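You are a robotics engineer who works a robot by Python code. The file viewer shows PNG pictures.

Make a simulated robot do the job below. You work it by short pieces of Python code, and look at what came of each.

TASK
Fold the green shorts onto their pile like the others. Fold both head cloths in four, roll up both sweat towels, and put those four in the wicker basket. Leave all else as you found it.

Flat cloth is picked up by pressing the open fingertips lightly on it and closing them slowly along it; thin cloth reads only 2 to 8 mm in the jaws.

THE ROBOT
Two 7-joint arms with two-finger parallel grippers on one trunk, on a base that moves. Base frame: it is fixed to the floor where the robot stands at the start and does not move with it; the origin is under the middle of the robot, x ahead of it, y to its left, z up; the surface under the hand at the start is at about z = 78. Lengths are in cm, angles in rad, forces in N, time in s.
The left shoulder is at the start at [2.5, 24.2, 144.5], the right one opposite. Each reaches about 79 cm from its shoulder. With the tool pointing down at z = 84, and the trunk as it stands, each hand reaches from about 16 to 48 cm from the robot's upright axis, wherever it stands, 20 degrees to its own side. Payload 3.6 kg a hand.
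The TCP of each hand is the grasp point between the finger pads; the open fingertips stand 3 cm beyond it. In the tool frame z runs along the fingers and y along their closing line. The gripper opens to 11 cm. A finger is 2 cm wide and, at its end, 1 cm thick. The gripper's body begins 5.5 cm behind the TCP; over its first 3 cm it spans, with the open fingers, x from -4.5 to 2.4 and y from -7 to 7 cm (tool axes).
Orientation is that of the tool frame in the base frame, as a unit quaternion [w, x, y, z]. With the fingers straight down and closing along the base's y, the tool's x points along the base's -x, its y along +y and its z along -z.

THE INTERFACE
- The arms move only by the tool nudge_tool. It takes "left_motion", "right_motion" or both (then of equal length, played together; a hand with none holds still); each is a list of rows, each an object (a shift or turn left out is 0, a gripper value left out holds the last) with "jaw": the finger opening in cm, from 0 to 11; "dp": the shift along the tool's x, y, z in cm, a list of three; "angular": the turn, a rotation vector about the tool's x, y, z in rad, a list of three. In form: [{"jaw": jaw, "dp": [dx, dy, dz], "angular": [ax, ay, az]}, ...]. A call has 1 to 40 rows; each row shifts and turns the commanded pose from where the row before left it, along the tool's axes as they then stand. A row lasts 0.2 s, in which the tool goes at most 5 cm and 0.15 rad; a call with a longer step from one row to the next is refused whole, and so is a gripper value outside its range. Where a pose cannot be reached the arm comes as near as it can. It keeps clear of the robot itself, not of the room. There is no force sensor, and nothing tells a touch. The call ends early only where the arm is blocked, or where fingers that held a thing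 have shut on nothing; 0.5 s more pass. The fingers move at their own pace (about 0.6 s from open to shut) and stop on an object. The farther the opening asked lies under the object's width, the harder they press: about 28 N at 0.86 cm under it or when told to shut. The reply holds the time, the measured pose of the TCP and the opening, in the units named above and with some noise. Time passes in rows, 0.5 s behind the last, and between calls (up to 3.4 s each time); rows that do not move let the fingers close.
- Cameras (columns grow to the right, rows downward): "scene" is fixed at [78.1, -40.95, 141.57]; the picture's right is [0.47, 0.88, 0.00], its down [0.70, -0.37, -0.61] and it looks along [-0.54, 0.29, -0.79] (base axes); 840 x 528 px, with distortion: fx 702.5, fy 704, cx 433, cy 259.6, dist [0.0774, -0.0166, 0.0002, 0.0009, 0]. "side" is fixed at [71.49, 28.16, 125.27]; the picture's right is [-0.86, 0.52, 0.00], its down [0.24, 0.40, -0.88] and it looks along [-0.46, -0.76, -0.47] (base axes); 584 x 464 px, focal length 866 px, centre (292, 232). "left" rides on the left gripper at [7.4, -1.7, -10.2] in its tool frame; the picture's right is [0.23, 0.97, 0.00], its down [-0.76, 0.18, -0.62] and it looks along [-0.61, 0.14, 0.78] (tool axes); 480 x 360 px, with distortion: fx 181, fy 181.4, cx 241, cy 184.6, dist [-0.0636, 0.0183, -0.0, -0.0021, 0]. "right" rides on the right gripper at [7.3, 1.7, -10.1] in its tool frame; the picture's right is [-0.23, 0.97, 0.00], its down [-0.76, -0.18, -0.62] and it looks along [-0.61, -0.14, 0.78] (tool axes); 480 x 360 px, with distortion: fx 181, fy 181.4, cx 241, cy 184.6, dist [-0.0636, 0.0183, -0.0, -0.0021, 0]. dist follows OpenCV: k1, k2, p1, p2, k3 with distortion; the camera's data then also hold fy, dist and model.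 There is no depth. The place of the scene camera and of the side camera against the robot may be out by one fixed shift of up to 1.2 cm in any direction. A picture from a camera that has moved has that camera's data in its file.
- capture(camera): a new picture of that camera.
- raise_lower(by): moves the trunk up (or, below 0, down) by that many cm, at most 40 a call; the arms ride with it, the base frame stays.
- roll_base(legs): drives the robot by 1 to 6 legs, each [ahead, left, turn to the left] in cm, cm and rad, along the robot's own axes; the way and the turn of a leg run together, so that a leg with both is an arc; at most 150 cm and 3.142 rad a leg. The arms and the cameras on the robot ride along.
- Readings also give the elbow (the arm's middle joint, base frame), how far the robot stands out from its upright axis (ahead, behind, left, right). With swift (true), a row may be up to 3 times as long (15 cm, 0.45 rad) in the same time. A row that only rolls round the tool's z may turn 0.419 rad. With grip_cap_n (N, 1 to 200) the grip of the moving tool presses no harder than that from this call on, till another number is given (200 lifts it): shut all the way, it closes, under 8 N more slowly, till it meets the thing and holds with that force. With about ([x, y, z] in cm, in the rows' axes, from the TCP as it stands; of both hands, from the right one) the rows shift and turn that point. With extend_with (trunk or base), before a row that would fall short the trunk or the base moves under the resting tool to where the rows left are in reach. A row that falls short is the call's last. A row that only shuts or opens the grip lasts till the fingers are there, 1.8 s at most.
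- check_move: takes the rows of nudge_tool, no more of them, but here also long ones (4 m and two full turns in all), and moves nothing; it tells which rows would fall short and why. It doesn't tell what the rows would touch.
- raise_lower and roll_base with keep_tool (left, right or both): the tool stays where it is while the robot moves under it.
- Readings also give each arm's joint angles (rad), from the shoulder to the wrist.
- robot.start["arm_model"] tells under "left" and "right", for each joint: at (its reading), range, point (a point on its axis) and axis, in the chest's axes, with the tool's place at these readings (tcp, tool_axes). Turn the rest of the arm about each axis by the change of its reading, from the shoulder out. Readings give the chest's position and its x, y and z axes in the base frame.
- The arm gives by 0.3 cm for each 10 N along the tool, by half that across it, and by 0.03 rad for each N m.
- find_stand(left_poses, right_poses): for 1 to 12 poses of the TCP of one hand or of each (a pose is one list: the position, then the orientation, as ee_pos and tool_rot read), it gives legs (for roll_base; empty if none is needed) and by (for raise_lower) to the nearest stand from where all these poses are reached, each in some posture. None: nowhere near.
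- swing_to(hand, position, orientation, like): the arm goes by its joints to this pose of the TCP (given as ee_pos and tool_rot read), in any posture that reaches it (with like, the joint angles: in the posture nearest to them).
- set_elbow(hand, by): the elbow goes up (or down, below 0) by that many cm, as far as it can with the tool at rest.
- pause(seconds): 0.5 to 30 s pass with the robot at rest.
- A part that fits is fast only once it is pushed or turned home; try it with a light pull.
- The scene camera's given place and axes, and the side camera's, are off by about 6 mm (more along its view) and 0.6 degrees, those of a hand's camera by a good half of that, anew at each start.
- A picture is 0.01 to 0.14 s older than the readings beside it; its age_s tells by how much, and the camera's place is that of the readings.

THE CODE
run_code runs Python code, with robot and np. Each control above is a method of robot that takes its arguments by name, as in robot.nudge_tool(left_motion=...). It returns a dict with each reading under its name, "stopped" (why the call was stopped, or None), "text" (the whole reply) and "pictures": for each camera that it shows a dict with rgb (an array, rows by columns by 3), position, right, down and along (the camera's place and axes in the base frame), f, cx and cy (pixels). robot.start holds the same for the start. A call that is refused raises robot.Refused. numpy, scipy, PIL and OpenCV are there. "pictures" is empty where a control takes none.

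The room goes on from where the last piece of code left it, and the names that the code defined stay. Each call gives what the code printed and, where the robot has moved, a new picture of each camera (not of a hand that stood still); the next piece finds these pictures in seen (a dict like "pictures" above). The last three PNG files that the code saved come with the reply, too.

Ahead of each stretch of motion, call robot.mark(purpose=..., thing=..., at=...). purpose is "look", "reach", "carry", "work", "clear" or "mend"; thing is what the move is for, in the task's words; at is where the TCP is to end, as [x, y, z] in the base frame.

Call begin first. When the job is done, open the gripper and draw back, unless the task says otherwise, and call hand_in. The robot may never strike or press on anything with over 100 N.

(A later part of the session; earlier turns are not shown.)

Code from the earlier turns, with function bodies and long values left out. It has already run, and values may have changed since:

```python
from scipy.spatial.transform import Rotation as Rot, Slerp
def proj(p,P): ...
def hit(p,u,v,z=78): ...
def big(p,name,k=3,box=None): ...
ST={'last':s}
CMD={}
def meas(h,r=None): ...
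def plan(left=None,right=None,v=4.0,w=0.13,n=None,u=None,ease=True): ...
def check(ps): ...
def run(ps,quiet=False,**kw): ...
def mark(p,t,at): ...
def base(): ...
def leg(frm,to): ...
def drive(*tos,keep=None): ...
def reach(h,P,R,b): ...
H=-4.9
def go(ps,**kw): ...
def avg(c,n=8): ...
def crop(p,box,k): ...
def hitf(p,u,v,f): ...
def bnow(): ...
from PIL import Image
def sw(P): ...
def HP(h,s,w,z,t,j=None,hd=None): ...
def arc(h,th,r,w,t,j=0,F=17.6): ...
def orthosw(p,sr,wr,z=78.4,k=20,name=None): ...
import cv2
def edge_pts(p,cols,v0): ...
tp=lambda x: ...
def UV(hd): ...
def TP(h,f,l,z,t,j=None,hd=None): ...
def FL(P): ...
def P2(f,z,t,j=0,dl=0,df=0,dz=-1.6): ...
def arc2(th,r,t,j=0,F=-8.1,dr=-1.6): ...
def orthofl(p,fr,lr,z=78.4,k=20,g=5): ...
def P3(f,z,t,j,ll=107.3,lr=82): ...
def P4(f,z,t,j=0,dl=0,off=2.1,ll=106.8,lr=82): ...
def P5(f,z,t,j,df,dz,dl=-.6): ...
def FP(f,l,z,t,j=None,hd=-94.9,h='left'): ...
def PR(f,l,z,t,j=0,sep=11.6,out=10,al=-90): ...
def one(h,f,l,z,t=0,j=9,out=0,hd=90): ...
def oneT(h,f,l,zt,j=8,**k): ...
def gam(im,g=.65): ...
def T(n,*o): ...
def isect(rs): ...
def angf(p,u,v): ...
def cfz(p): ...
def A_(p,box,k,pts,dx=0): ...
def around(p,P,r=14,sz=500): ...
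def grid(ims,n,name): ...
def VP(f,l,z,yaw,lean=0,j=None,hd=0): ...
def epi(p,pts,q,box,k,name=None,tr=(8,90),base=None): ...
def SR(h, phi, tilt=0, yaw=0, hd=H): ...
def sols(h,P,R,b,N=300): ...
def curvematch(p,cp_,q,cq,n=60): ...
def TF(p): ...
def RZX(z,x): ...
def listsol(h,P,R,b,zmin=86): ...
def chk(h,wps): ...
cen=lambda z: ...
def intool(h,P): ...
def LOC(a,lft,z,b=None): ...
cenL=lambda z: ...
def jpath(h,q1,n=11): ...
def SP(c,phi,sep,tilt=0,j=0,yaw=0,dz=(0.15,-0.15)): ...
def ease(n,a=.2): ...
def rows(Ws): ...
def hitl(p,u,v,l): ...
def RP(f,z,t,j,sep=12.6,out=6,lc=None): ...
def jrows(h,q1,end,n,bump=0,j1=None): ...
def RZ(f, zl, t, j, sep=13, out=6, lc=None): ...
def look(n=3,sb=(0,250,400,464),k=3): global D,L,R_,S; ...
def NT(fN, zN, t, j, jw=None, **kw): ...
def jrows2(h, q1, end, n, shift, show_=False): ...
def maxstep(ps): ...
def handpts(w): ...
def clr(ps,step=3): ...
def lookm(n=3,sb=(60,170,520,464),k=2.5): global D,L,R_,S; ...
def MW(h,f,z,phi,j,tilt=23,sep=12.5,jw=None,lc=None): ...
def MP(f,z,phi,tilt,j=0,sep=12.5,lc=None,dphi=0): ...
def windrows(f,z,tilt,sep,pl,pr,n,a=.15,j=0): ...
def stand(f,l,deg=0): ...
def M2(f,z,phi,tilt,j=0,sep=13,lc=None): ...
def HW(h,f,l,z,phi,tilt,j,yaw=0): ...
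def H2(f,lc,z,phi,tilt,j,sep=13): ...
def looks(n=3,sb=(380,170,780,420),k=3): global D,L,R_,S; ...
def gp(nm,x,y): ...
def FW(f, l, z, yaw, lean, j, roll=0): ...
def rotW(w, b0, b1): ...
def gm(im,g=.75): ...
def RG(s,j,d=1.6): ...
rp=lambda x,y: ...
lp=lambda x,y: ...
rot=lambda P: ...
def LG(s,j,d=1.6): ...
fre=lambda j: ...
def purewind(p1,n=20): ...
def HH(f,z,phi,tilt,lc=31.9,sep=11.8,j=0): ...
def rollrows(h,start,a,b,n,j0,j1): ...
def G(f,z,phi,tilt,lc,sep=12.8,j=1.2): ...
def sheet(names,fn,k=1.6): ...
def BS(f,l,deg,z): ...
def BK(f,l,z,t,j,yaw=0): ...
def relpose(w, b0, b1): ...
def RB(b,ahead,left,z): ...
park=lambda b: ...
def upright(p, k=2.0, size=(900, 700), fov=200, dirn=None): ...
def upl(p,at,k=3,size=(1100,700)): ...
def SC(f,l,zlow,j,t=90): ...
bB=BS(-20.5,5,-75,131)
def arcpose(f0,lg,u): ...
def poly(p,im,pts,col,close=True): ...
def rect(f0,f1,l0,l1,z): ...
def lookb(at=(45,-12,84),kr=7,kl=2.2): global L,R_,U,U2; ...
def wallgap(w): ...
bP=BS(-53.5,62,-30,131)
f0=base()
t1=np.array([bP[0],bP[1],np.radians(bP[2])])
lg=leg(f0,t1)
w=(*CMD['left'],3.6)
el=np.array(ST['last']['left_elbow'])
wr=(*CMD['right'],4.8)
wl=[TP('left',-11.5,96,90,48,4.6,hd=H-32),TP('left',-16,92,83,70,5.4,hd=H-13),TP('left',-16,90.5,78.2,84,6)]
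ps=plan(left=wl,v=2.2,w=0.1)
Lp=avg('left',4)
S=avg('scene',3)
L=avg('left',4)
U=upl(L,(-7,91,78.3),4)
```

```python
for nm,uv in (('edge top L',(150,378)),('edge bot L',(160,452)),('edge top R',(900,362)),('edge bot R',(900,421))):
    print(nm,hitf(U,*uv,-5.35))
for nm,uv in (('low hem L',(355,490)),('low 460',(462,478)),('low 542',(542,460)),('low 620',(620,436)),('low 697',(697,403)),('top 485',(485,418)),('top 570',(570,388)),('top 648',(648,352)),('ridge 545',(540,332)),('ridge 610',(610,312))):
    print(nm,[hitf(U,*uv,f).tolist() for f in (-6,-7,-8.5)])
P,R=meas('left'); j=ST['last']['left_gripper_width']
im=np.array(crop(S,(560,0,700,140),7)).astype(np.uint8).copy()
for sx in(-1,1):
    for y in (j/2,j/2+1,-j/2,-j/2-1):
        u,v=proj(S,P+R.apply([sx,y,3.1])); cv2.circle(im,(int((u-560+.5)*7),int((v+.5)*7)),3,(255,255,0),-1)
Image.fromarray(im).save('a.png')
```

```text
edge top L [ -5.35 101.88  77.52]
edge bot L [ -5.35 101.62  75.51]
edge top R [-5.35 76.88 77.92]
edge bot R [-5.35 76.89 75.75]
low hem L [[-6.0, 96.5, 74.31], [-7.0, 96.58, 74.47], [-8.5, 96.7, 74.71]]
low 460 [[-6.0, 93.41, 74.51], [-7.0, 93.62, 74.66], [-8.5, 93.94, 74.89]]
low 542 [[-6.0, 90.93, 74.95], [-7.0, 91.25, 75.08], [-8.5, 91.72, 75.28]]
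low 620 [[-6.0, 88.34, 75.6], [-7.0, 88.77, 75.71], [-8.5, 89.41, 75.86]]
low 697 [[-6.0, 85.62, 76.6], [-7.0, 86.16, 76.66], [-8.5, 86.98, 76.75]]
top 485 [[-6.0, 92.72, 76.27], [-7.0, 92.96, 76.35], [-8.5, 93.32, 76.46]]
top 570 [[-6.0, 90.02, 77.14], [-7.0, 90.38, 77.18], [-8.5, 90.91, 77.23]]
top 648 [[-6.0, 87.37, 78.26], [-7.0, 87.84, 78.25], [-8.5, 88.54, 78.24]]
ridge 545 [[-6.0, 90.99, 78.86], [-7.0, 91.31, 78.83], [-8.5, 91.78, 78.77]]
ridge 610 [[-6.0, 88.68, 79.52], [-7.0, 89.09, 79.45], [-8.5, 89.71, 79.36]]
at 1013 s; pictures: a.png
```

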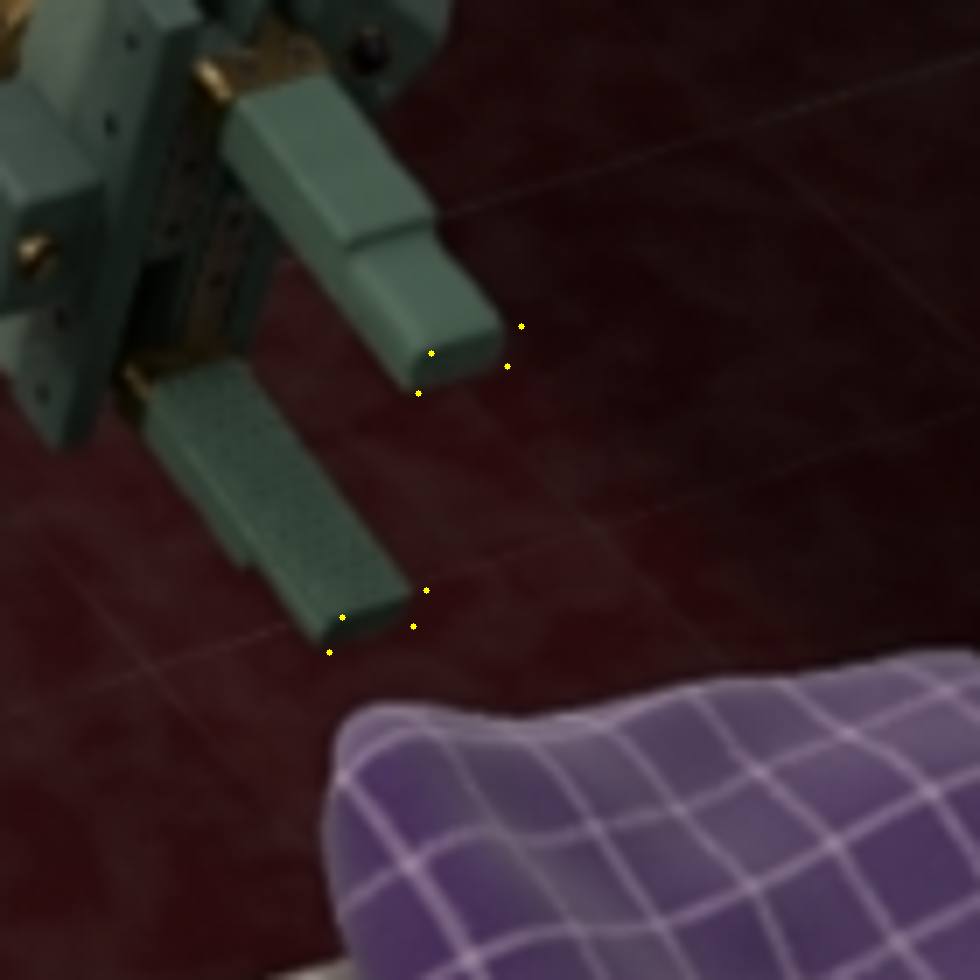

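```python
lp=91.0
ps=plan(left=[SC(-11,lp,74.4,6.5,89),SC(-4.7,lp,74.3,6.6)],v=1.5,w=0.06)
ps['left']+=[SC(-4.8,lp,74.6,6.3),SC(-5.4,lp,74.95,6.0),SC(-6.0,lp,75.4,5.6),SC(-6.2,lp,76.1,4.9),SC(-6.15,lp,76.9,4.1),SC(-6.05,lp,77.5,3.5),SC(-5.95,lp,77.8,3.2)]
print(len(ps['left']),maxstep(ps))
mark('reach','purple head cloth',ps['left'][-1][0])
r=go(ps)
S=avg('scene',3); L=avg('left',4)
U=upl(L,(-7,91,78.3),3,(1100,600)); Image.fromarray(U['rgb']).save('a.png'); big(S,'b.png',4,(570,30,810,230))
```

```text
18 {'left': (np.float64(1.34), np.float64(0.023))}
every row is in reach
t 1017.2 stopped None base [-21.96, -6.83, -0.606] chest [-19.9, -7.85, 130.74] trunk [-42.0, 34.3] out [44.0, 31.0, 52.0, 49.0]
  left [24.56 19.3  79.39] err [ 0.    0.06 -0.01] 0.001 jaw 3.19 q [0.164, 0.827, -1.665, 1.175, 1.391, 2.149, -2.623] el [9.21, 26.89, 107.5]
  right [ 11.4  -25.88 112.63] err [0.   0.02 0.01] 0.003 jaw 4.84 q [1.051, 0.693, -1.342, 1.986, -1.213, 0.471, -1.093] el [-24.19, -55.89, 117.0]
at 1017 s; pictures: scene, left, side, a.png, b.png
```

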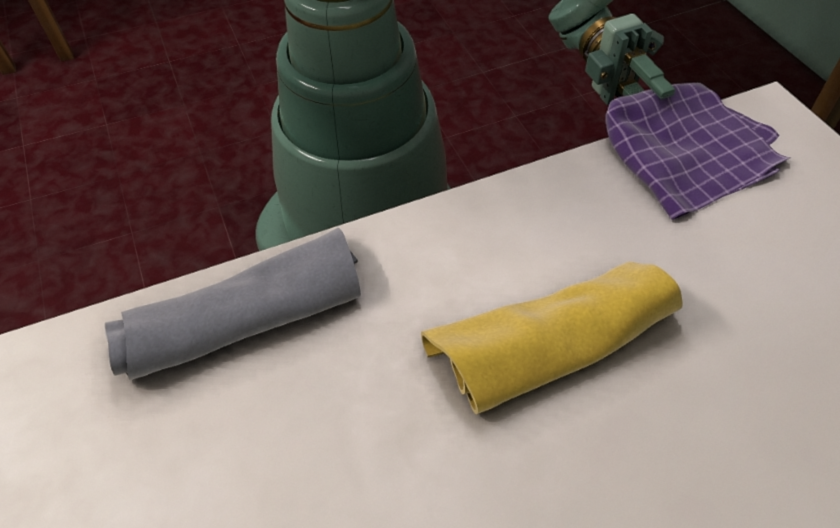

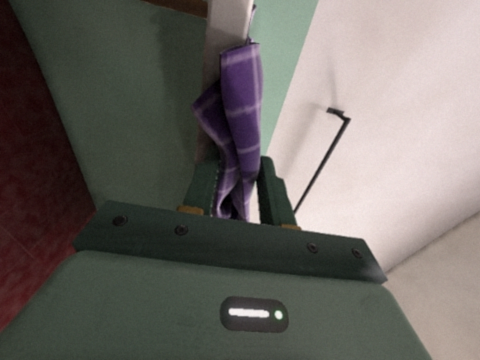

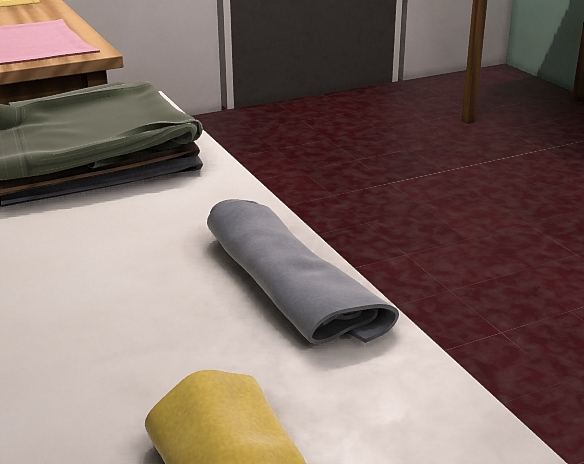

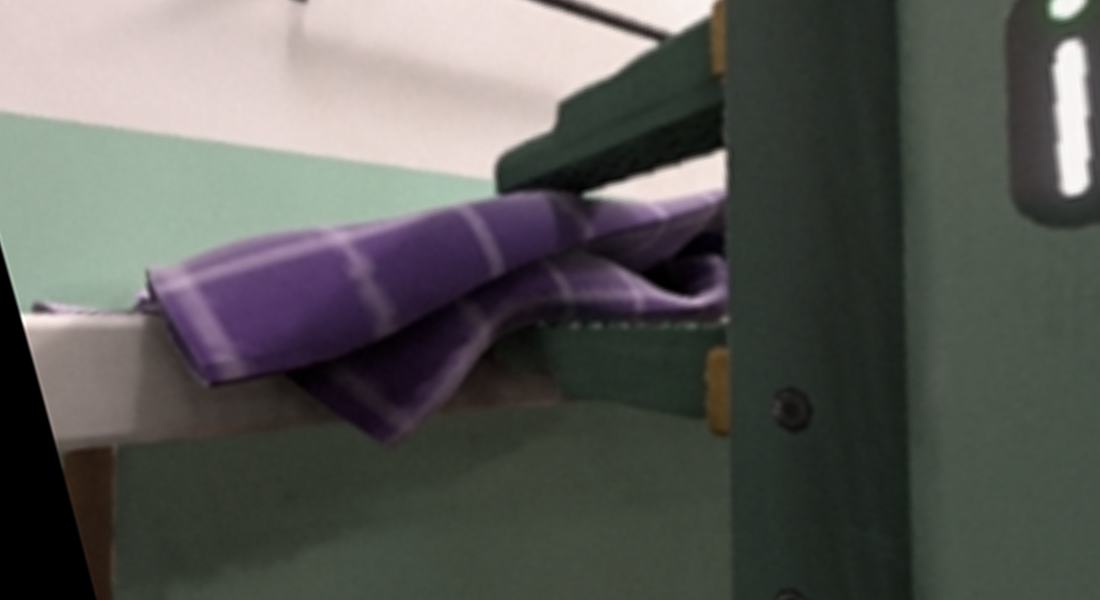

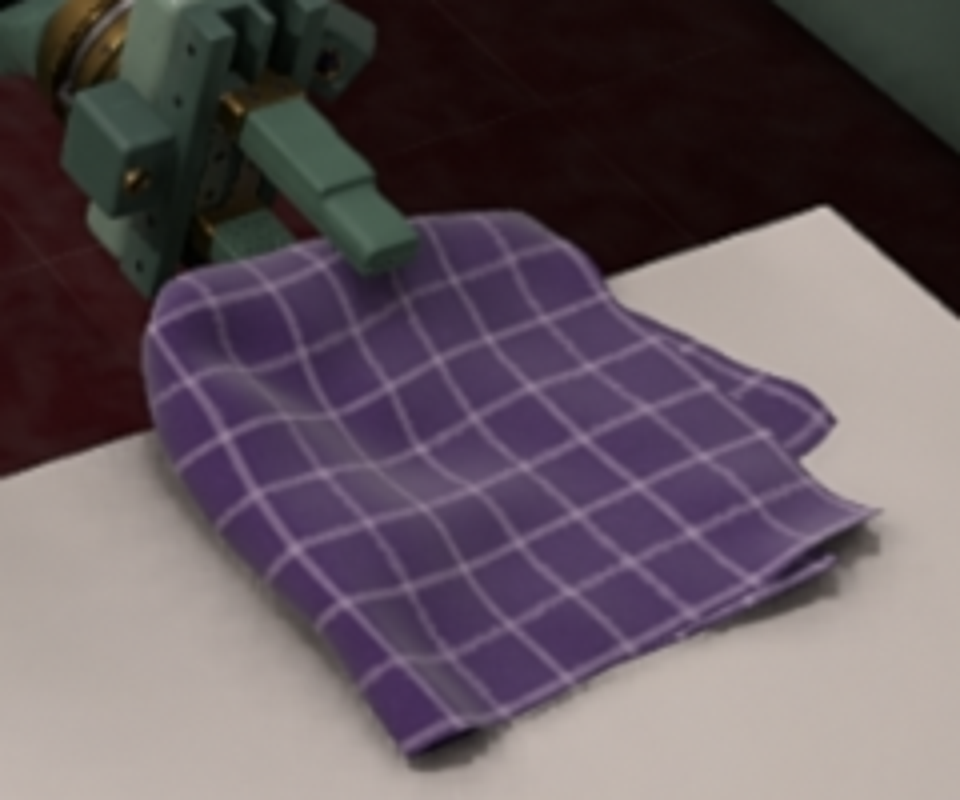

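```python
ps={'left':[SC(-5.9,lp,78.05,2.5),SC(-5.85,lp,78.3,1.8),SC(-5.8,lp,78.5,1.2),SC(-5.8,lp,78.65,0.6),SC(-5.8,lp,78.85,0),SC(-5.8,lp,78.85,0)]}
mark('reach','purple head cloth',ps['left'][-1][0])
r=go(ps)
S=avg('scene',3); L=avg('left',4)
U=upl(L,(-7,91,78.3),3,(1100,600)); Image.fromarray(U['rgb']).save('a.png'); big(S,'b.png',4,(570,30,810,230))
```

```text
every row is in reach
t 1018.4 stopped None base [-21.96, -6.83, -0.606] chest [-19.9, -7.85, 130.74] trunk [-42.0, 34.3] out [44.0, 31.0, 51.0, 49.0]
  left [24.73 19.34 78.88] err [0.02 0.11 0.03] 0.001 jaw 0.27 q [0.164, 0.81, -1.667, 1.138, 1.405, 2.133, -2.597] el [9.01, 26.6, 107.1]
  right [ 11.4  -25.88 112.63] err [0.   0.02 0.01] 0.003 jaw 4.84 q [1.051, 0.693, -1.342, 1.986, -1.213, 0.471, -1.093] el [-24.19, -55.89, 117.0]
at 1018 s; pictures: scene, left, side, a.png, b.png
```

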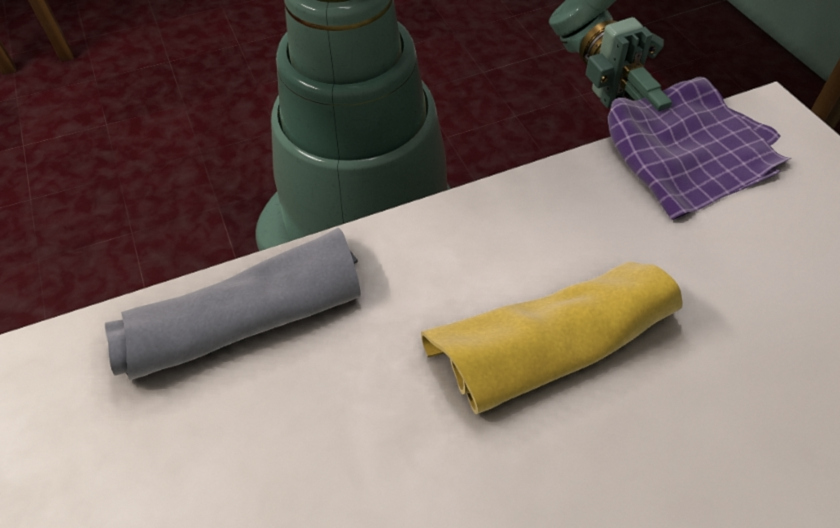

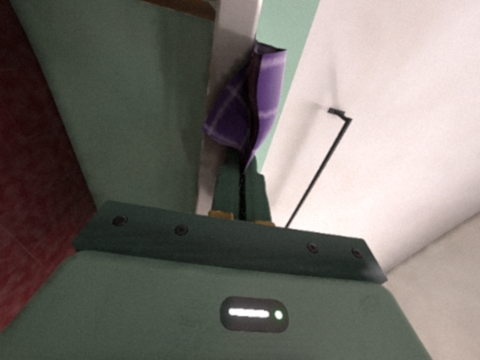

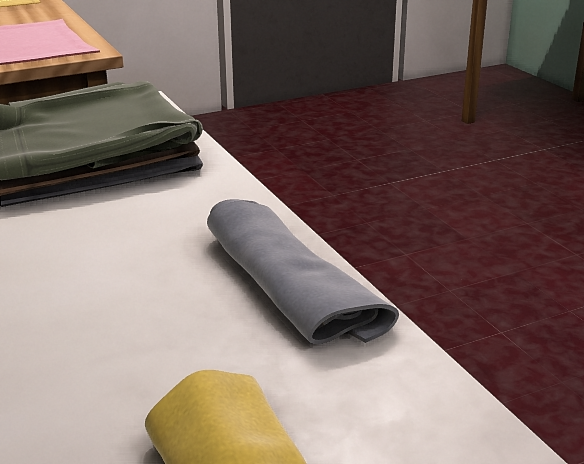

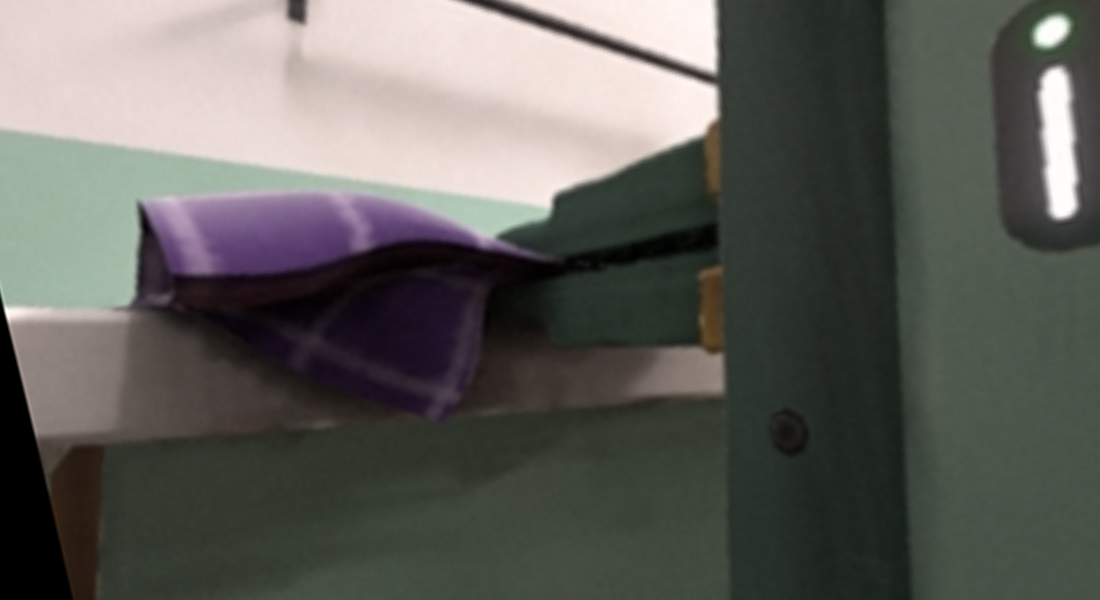

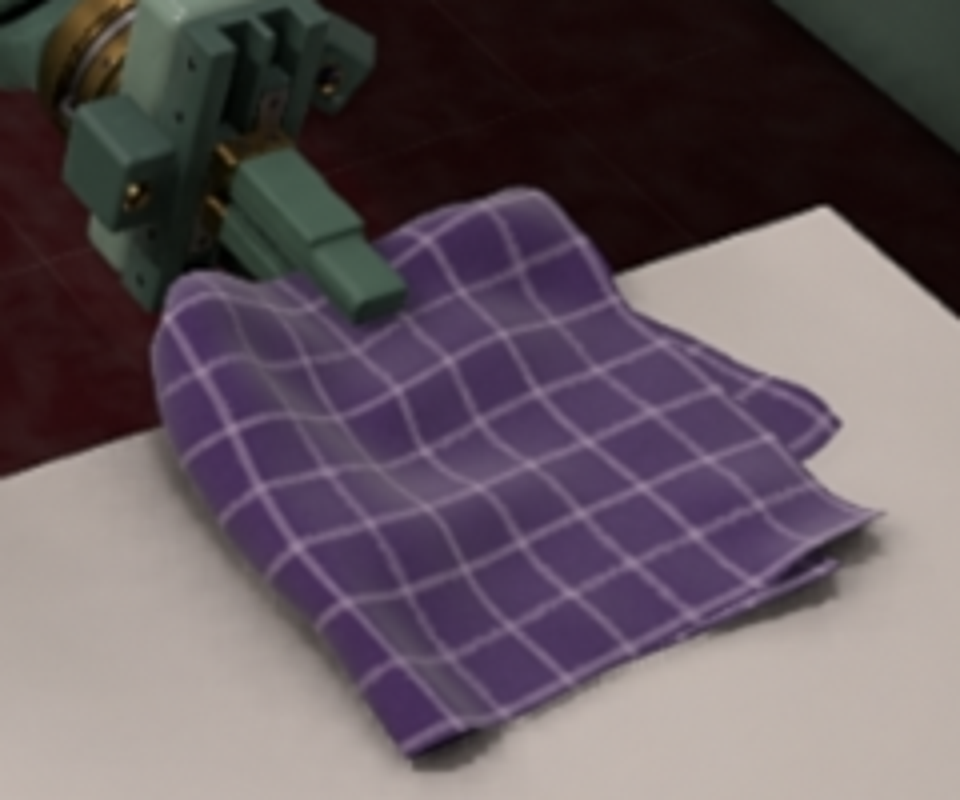

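```python
wl=[TP('left',-5.3,lp,82,86,0),TP('left',-3,lp,87.5,77,0),TP('left',0.3,lp,93,69,0,hd=H-3),TP('left',1.5,lp+1,97.5,64,0,hd=H-12)]
ps=plan(left=wl,v=1.5,w=0.06)
print(len(ps['left']),maxstep(ps))
mark('carry','purple head cloth',wl[-1][0])
r=go(ps)
S=avg('scene',3); L=avg('left',3); R_=avg('right',4)
big(S,'a.png',4,(600,0,840,200)); U=upl(L,(3,92,90),2.5,(1000,900)); Image.fromarray(U['rgb']).save('b.png')
U2=upl(R_,(3,92,90),7,(900,700)); Image.fromarray(U2['rgb']).save('c.png')
```

```text
18 {'left': (np.float64(1.46), np.float64(0.048))}
every row is in reach
t 1022.3 stopped None base [-21.96, -6.83, -0.606] chest [-19.87, -7.85, 130.6] trunk [-42.0, 34.3] out [44.0, 31.0, 61.0, 49.0]
  left [32.44 20.26 98.99] err [-0.05  0.11 -0.02] 0.003 jaw 0.27 q [0.414, 1.766, -1.564, 2.135, 1.936, 1.141, -2.449] el [12.4, 37.1, 133.51]
  right [ 11.4  -25.87 112.63] err [0.   0.03 0.01] 0.003 jaw 4.84 q [1.054, 0.695, -1.344, 1.988, -1.213, 0.471, -1.087] el [-24.1, -56.0, 116.99]
at 1023 s; pictures: scene, left, side, a.png, b.png, c.png
```

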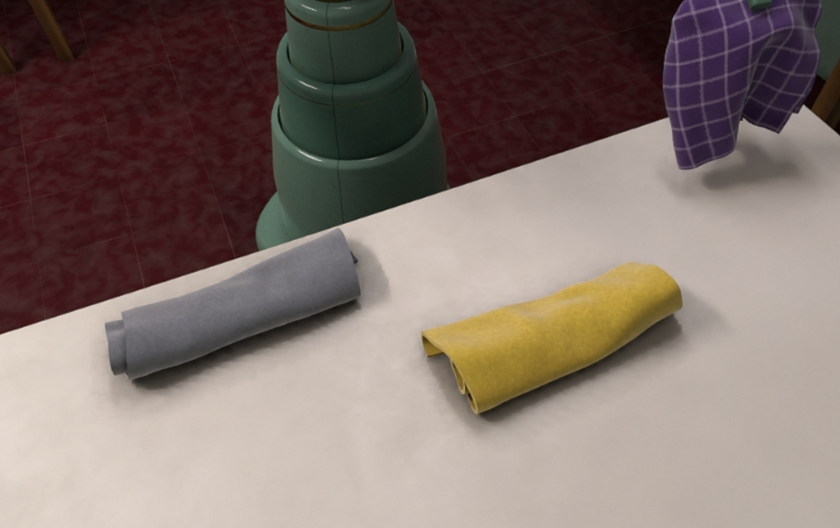

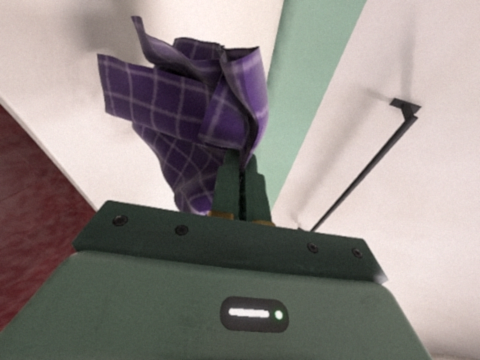

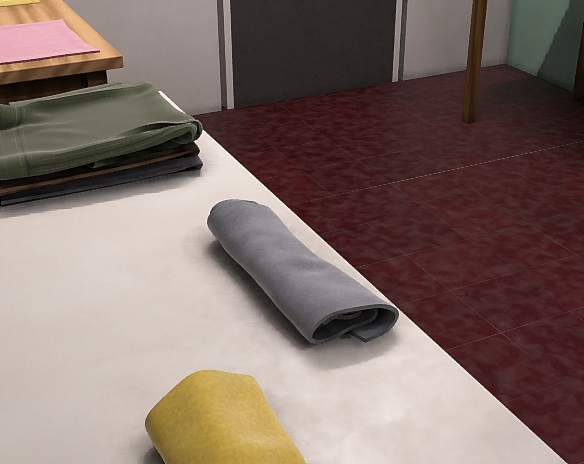

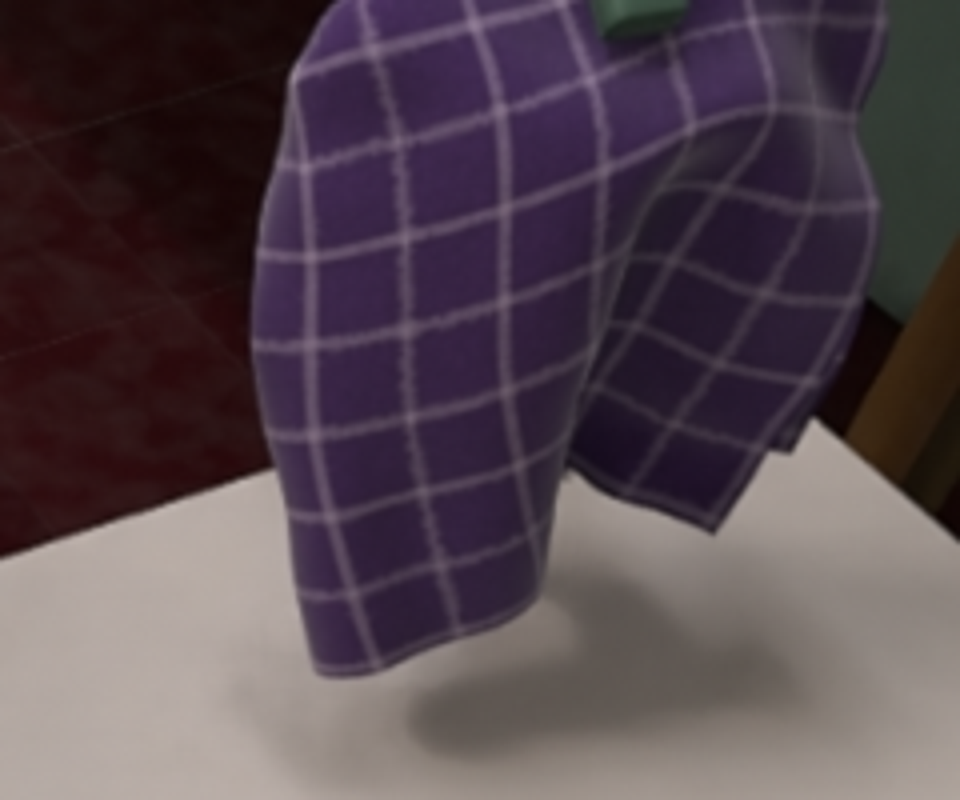

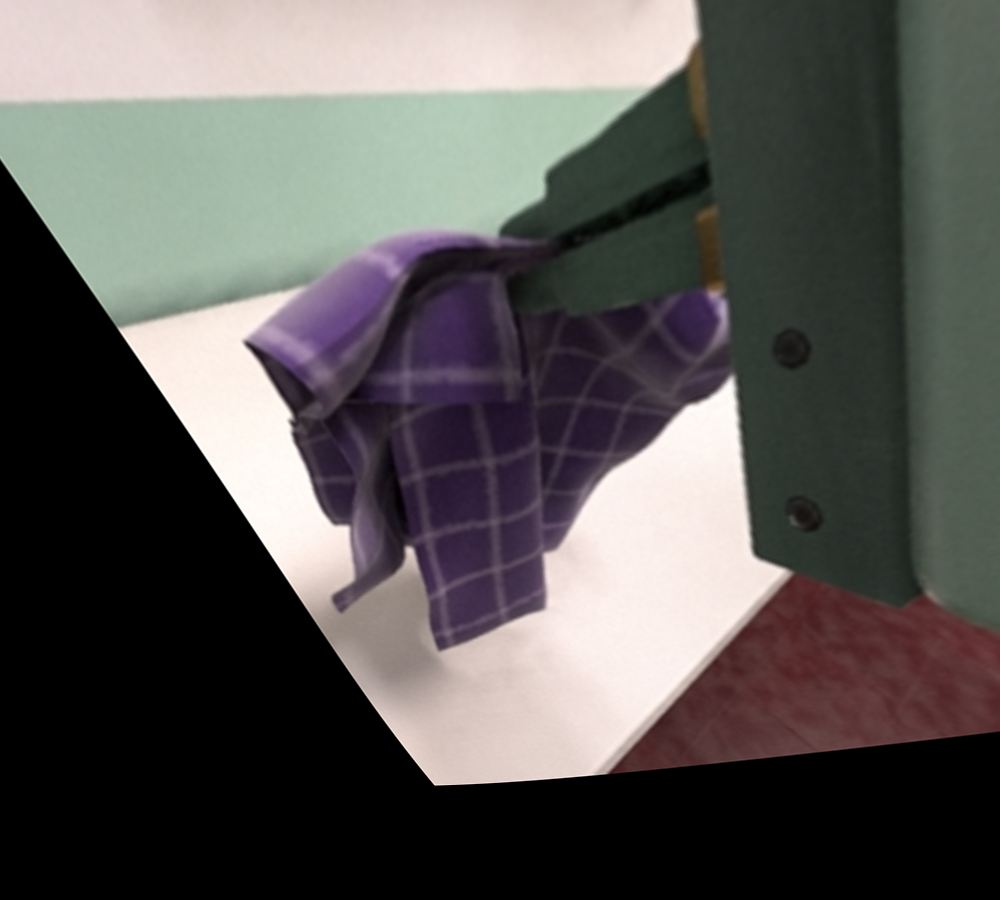

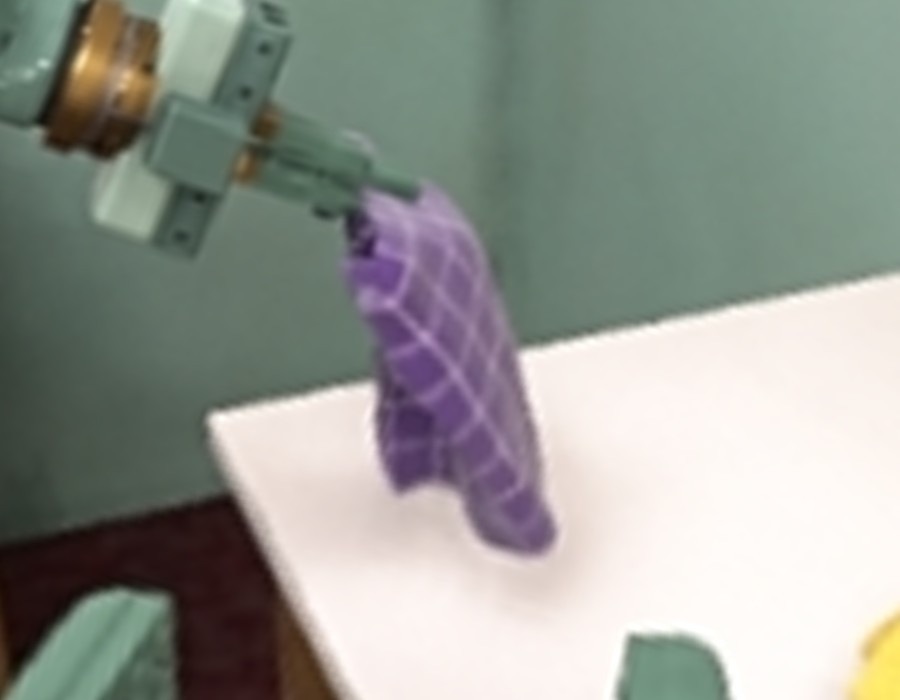

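```python
tip=np.array(FL(tp((*CMD['left'],0)))); print(tip)
T('A corner',(S,600+318/4,672/4),(U2,540,552))
T('rear corner',(U,441,649),(U2,398,490))
T('rear2',(U,546,606),(U2,398,490))
T('top corner',(S,600+715/4,530/4),(U,345,524))
T('third corner',(S,600+792/4,452/4),(U,340,608))
for z in (84,82,80.5): print([FL(hit(U,*uv,z)) for uv in ((441,649),(546,606),(340,608))])
```

```text
[ 1.5 92.  97.6]
A corner [ 5.1 85.3 81.2] [0.48 0.48]
rear corner [ 2.1 95.9 80. ] [0.62 0.62]
rear2 [ 0.  91.7 82.7] [0.02 0.02]
top corner [ 8.  96.4 84.5] [0.9 0.9]
third corner [ 5.4 99.5 84. ] [0.52 0.52]
[array([ 0.6, 97. , 84. ]), array([-0.6, 92.4, 84. ]), array([ 4.9, 99.2, 84. ])]
[array([ 1.7, 96.4, 82. ]), array([ 0.4, 91.3, 82. ]), array([ 6.5, 98.8, 82. ])]
[array([ 2.6, 96. , 80.5]), array([ 1.2, 90.5, 80.5]), array([ 7.7, 98.6, 80.5])]
at 1023 s; pictures: none, as the robot has not moved
```

```python
b=bnow()
hov=BK(41,-2,108,68,0); w=relpose(hov,bB,b); print(FL(tp(w)))
ps=plan(left=[w],v=2.0,w=0.08); print(len(ps['left']),maxstep(ps))
mark('carry','purple head cloth',hov[0])
r=go(ps)
el=np.array(r['left_elbow']); f0=base(); t1=np.array([bB[0],bB[1],np.radians(bB[2])]); lg=leg(f0,t1)
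fs=[]
for u in np.linspace(0,1,7):
    bb=arcpose(f0,lg,u); a_=FL(tp(relpose(w,bnow(),bb))); fs.append(a_[0]); print(np.round(FL([bb[0],bb[1],0])[:2],1),a_,FL(relpose((el,Rot.identity(),0),bnow(),bb)[0]))
assert max(fs)<42.5
r=drive(stand(-20.5,5,-75))
print(FL(tp((*CMD['left'],0))),FL(r['left_elbow']))
L=avg('left',4); R_=avg('right',4)
U=upl(R_,(45,-9,92),5.5,(1100,800)); Image.fromarray(U['rgb']).save('a.png')
```

```text
[ -4.8  99.7 108.2]
10 {'left': (np.float64(1.99), np.float64(0.077))}
every row is in reach
t 1025.5 stopped None base [-21.96, -6.83, -0.606] chest [-19.88, -7.83, 130.74] trunk [-42.0, 34.3] out [44.0, 31.0, 71.0, 49.0]
  left [ 27.61  29.86 109.27] err [-0.02  0.08 -0.04] 0.003 jaw 0.27 q [0.384, 2.11, -1.761, 1.843, 0.689, 1.354, -1.648] el [7.68, 36.81, 143.31]
  right [ 11.4  -25.87 112.63] err [0.   0.03 0.01] 0.003 jaw 4.84 q [1.051, 0.693, -1.342, 1.986, -1.213, 0.471, -1.093] el [-24.21, -55.91, 116.99]
[-53.2  61. ] [ -4.8  99.7 108.2] [-27.4 107.1 143.3]
[-44.8  53.8] [  8.2  85.8 108.2] [-13.2  96.  143.3]
[-37.4  45.5] [ 19.3  70.3 108.2] [ -0.6  83.2 143.3]
[-31.2  36.3] [ 28.2  53.4 108.2] [ 10.3  68.9 143.3]
[-26.3  26.4] [ 34.9  35.6 108.2] [ 19.1  53.2 143.3]
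[-22.7  15.9] [ 39.2  17.  108.2] [ 25.8  36.5 143.3]
[-20.5   5. ] [ 41.   -2.  108.2] [ 30.3  19.1 143.3]
t 1032.4 stopped None base [6.01, -64.92, -1.393] chest [6.27, -66.92, 130.72] trunk [-42.1, 34.2] out [44.0, 31.0, 71.0, 49.0]
  left [ 66.53 -73.64 109.28] err [0. 0. 0.] 0.0 jaw 0.27 q [0.382, 2.11, -1.761, 1.843, 0.691, 1.354, -1.648] el [57.31, -54.71, 143.3]
  right [  15.73 -101.76  112.67] err [0. 0. 0.] 0.0 jaw 4.84 q [1.051, 0.693, -1.342, 1.986, -1.213, 0.471, -1.093] el [-30.7, -98.1, 117.01]
[ 40.7  -0.8 108.1] [ 29.9  20.1 143.3]
at 1034 s; pictures: scene, right, left, side, a.png
```

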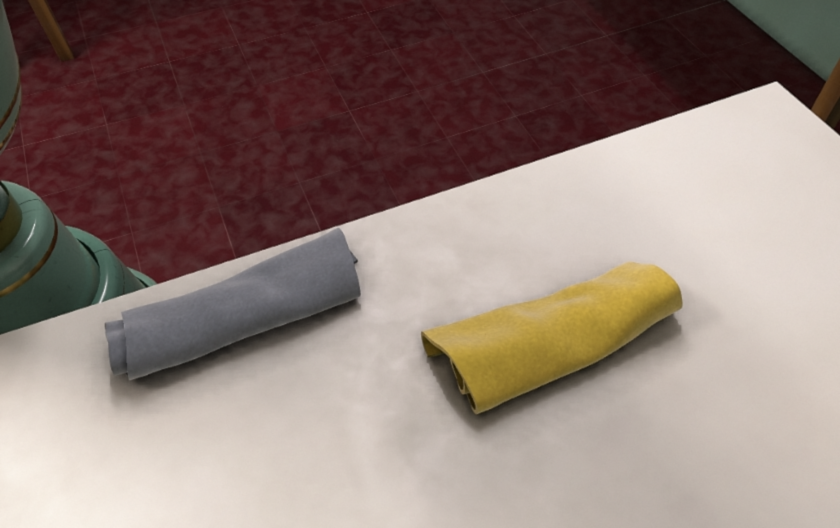

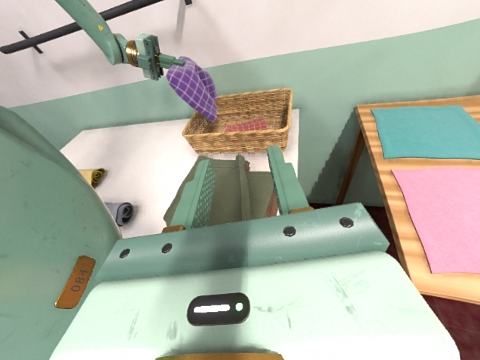

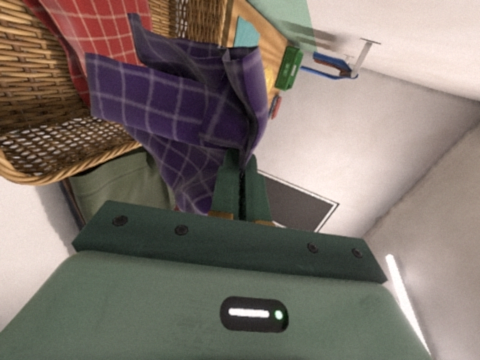

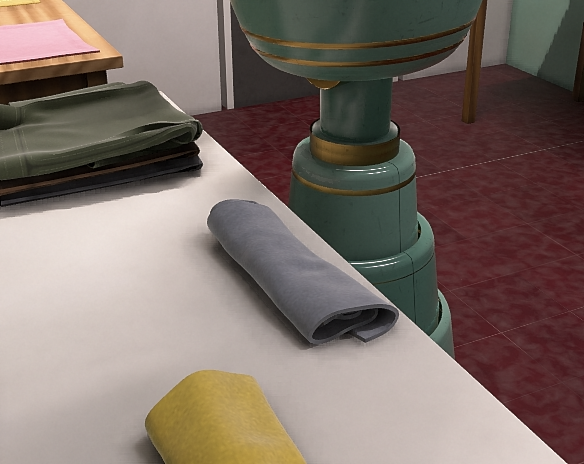

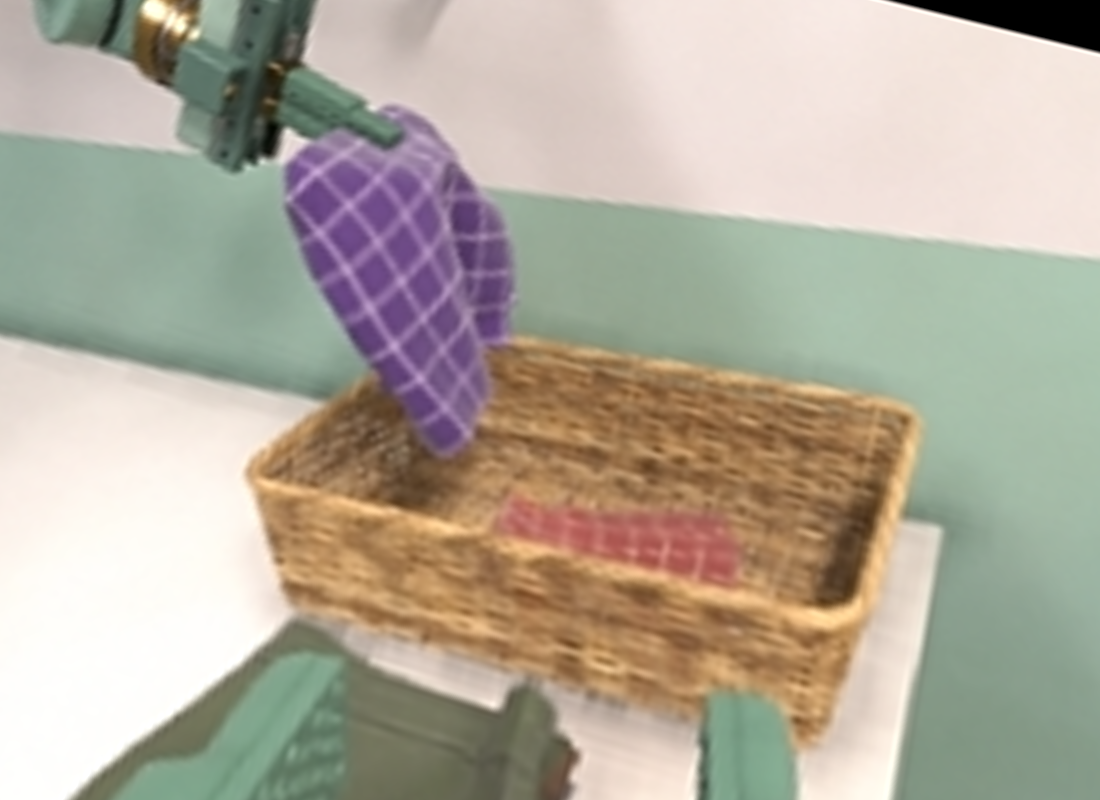

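```python
wl=[BK(43.3,-11,104.3,63,0),BK(45,-18.5,99.8,58,0),BK(45.2,-20.8,96.9,56,0)]
ps=plan(left=wl,v=1.6,w=0.06); print(len(ps['left']),maxstep(ps))
mark('carry','purple head cloth',wl[-1][0])
r=go(ps); print(FL(r['left_elbow']))
lookb((45,-20,84))
```

```text
18 {'left': (np.float64(1.57), np.float64(0.015))}
every row is in reach
t 1037.5 stopped None base [6.02, -64.91, -1.393] chest [6.28, -66.97, 130.72] trunk [-42.1, 34.2] out [44.0, 31.0, 70.0, 49.0]
  left [ 69.33 -94.29  98.77] err [ 0.05 -0.07 -0.01] 0.003 jaw 0.27 q [0.136, 1.628, -0.908, 1.515, 0.524, 0.45, -0.883] el [61.5, -60.69, 130.31]
  right [  15.74 -101.81  112.65] err [ 0.01 -0.05 -0.02] 0.002 jaw 4.84 q [1.051, 0.693, -1.342, 1.986, -1.213, 0.471, -1.091] el [-30.69, -97.99, 117.0]
[ 34.6  14.5 130.3]
at 1038 s; pictures: scene, left, side, a.png, b.png
```

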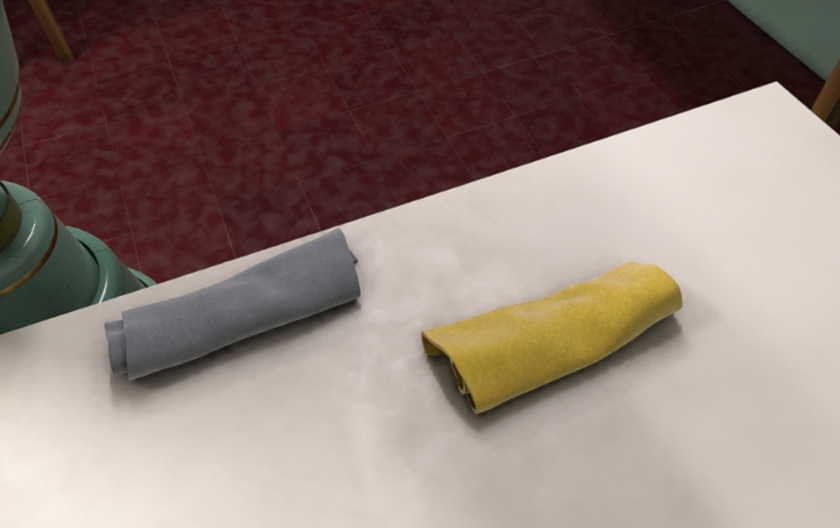

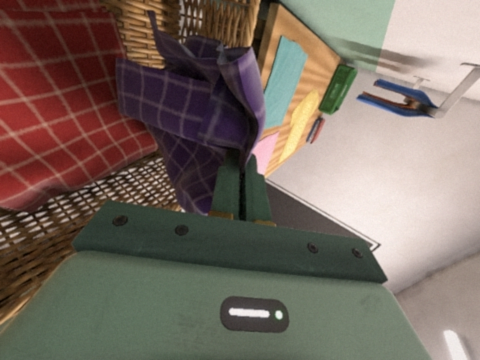

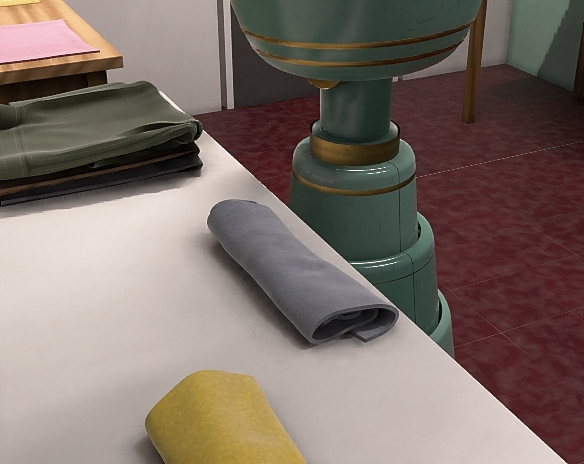

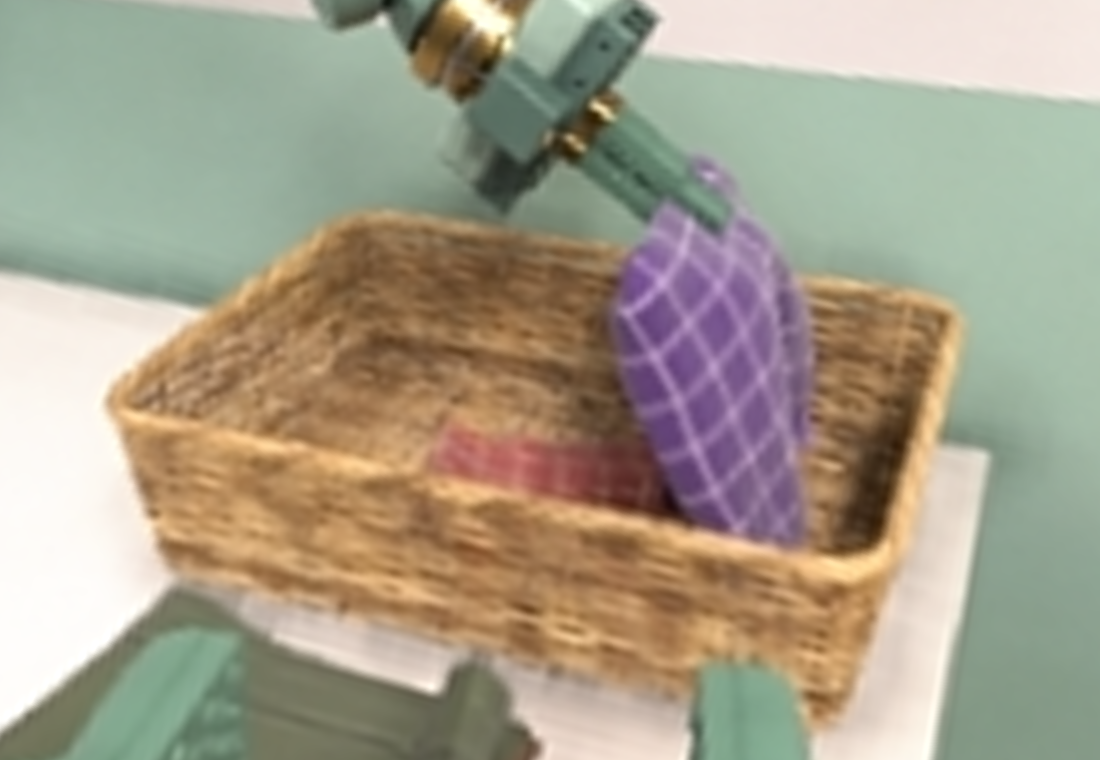

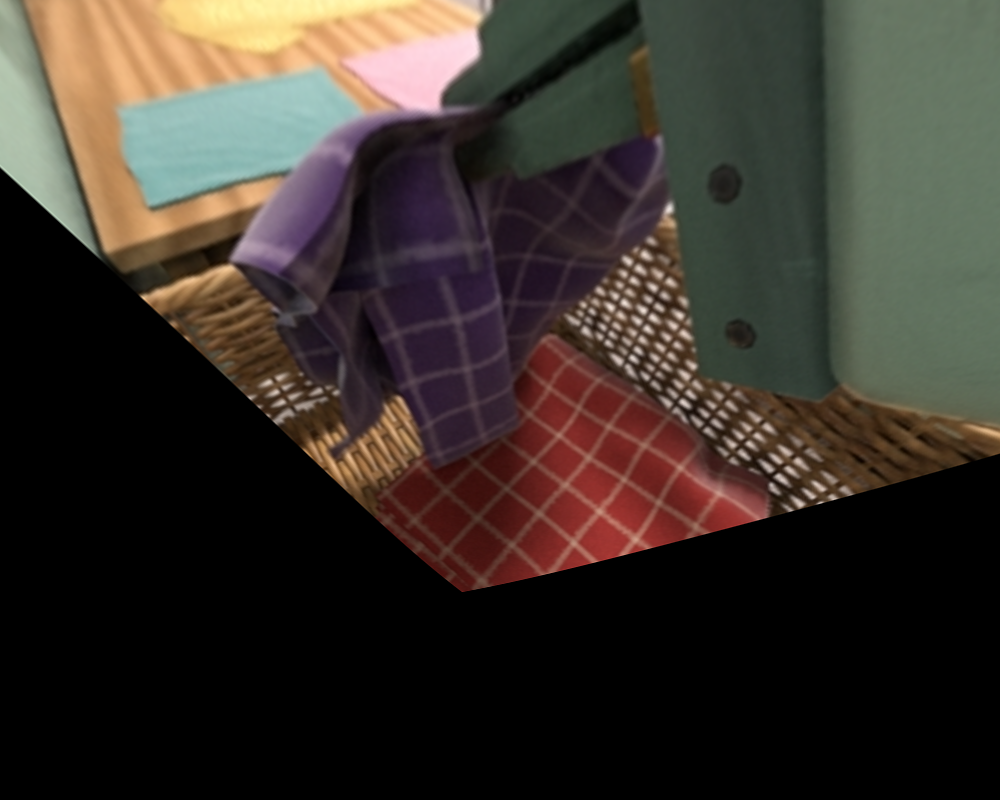

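```python
wl=[BK(45.2,-20.5,94.9,55,0),BK(45.2,-16.6,93.5,53,0),BK(45.2,-12,91.2,47,0),BK(45.2,-8.4,88.4,39,0)]
ps=plan(left=wl,v=1.1,w=0.06); print(len(ps['left']),maxstep(ps),[wallgap(w) for w in ps['left']][-4:])
mark('carry','purple head cloth',wl[-1][0])
r=go(ps); print(FL(r['left_elbow']))
lookb((45,-13,81))
```

```text
20 {'left': (np.float64(1.04), np.float64(0.029))} [5.1, 4.4, 4.0, 3.8]
every row is in reach
t 1042.5 stopped None base [6.02, -64.91, -1.393] chest [6.28, -66.97, 130.72] trunk [-42.1, 34.2] out [44.0, 31.0, 72.0, 49.0]
  left [ 70.27 -82.54  90.97] err [-0.01 -0.05  0.01] 0.003 jaw 0.27 q [-0.03, 1.667, -1.051, 1.482, 0.529, 0.471, -0.927] el [61.39, -60.31, 131.01]
  right [  15.74 -101.81  112.65] err [ 0.01 -0.05 -0.02] 0.003 jaw 4.84 q [1.051, 0.693, -1.342, 1.986, -1.213, 0.471, -1.093] el [-30.69, -97.99, 117.0]
[ 34.4  14.9 131. ]
at 1043 s; pictures: scene, left, side, a.png, b.png
```

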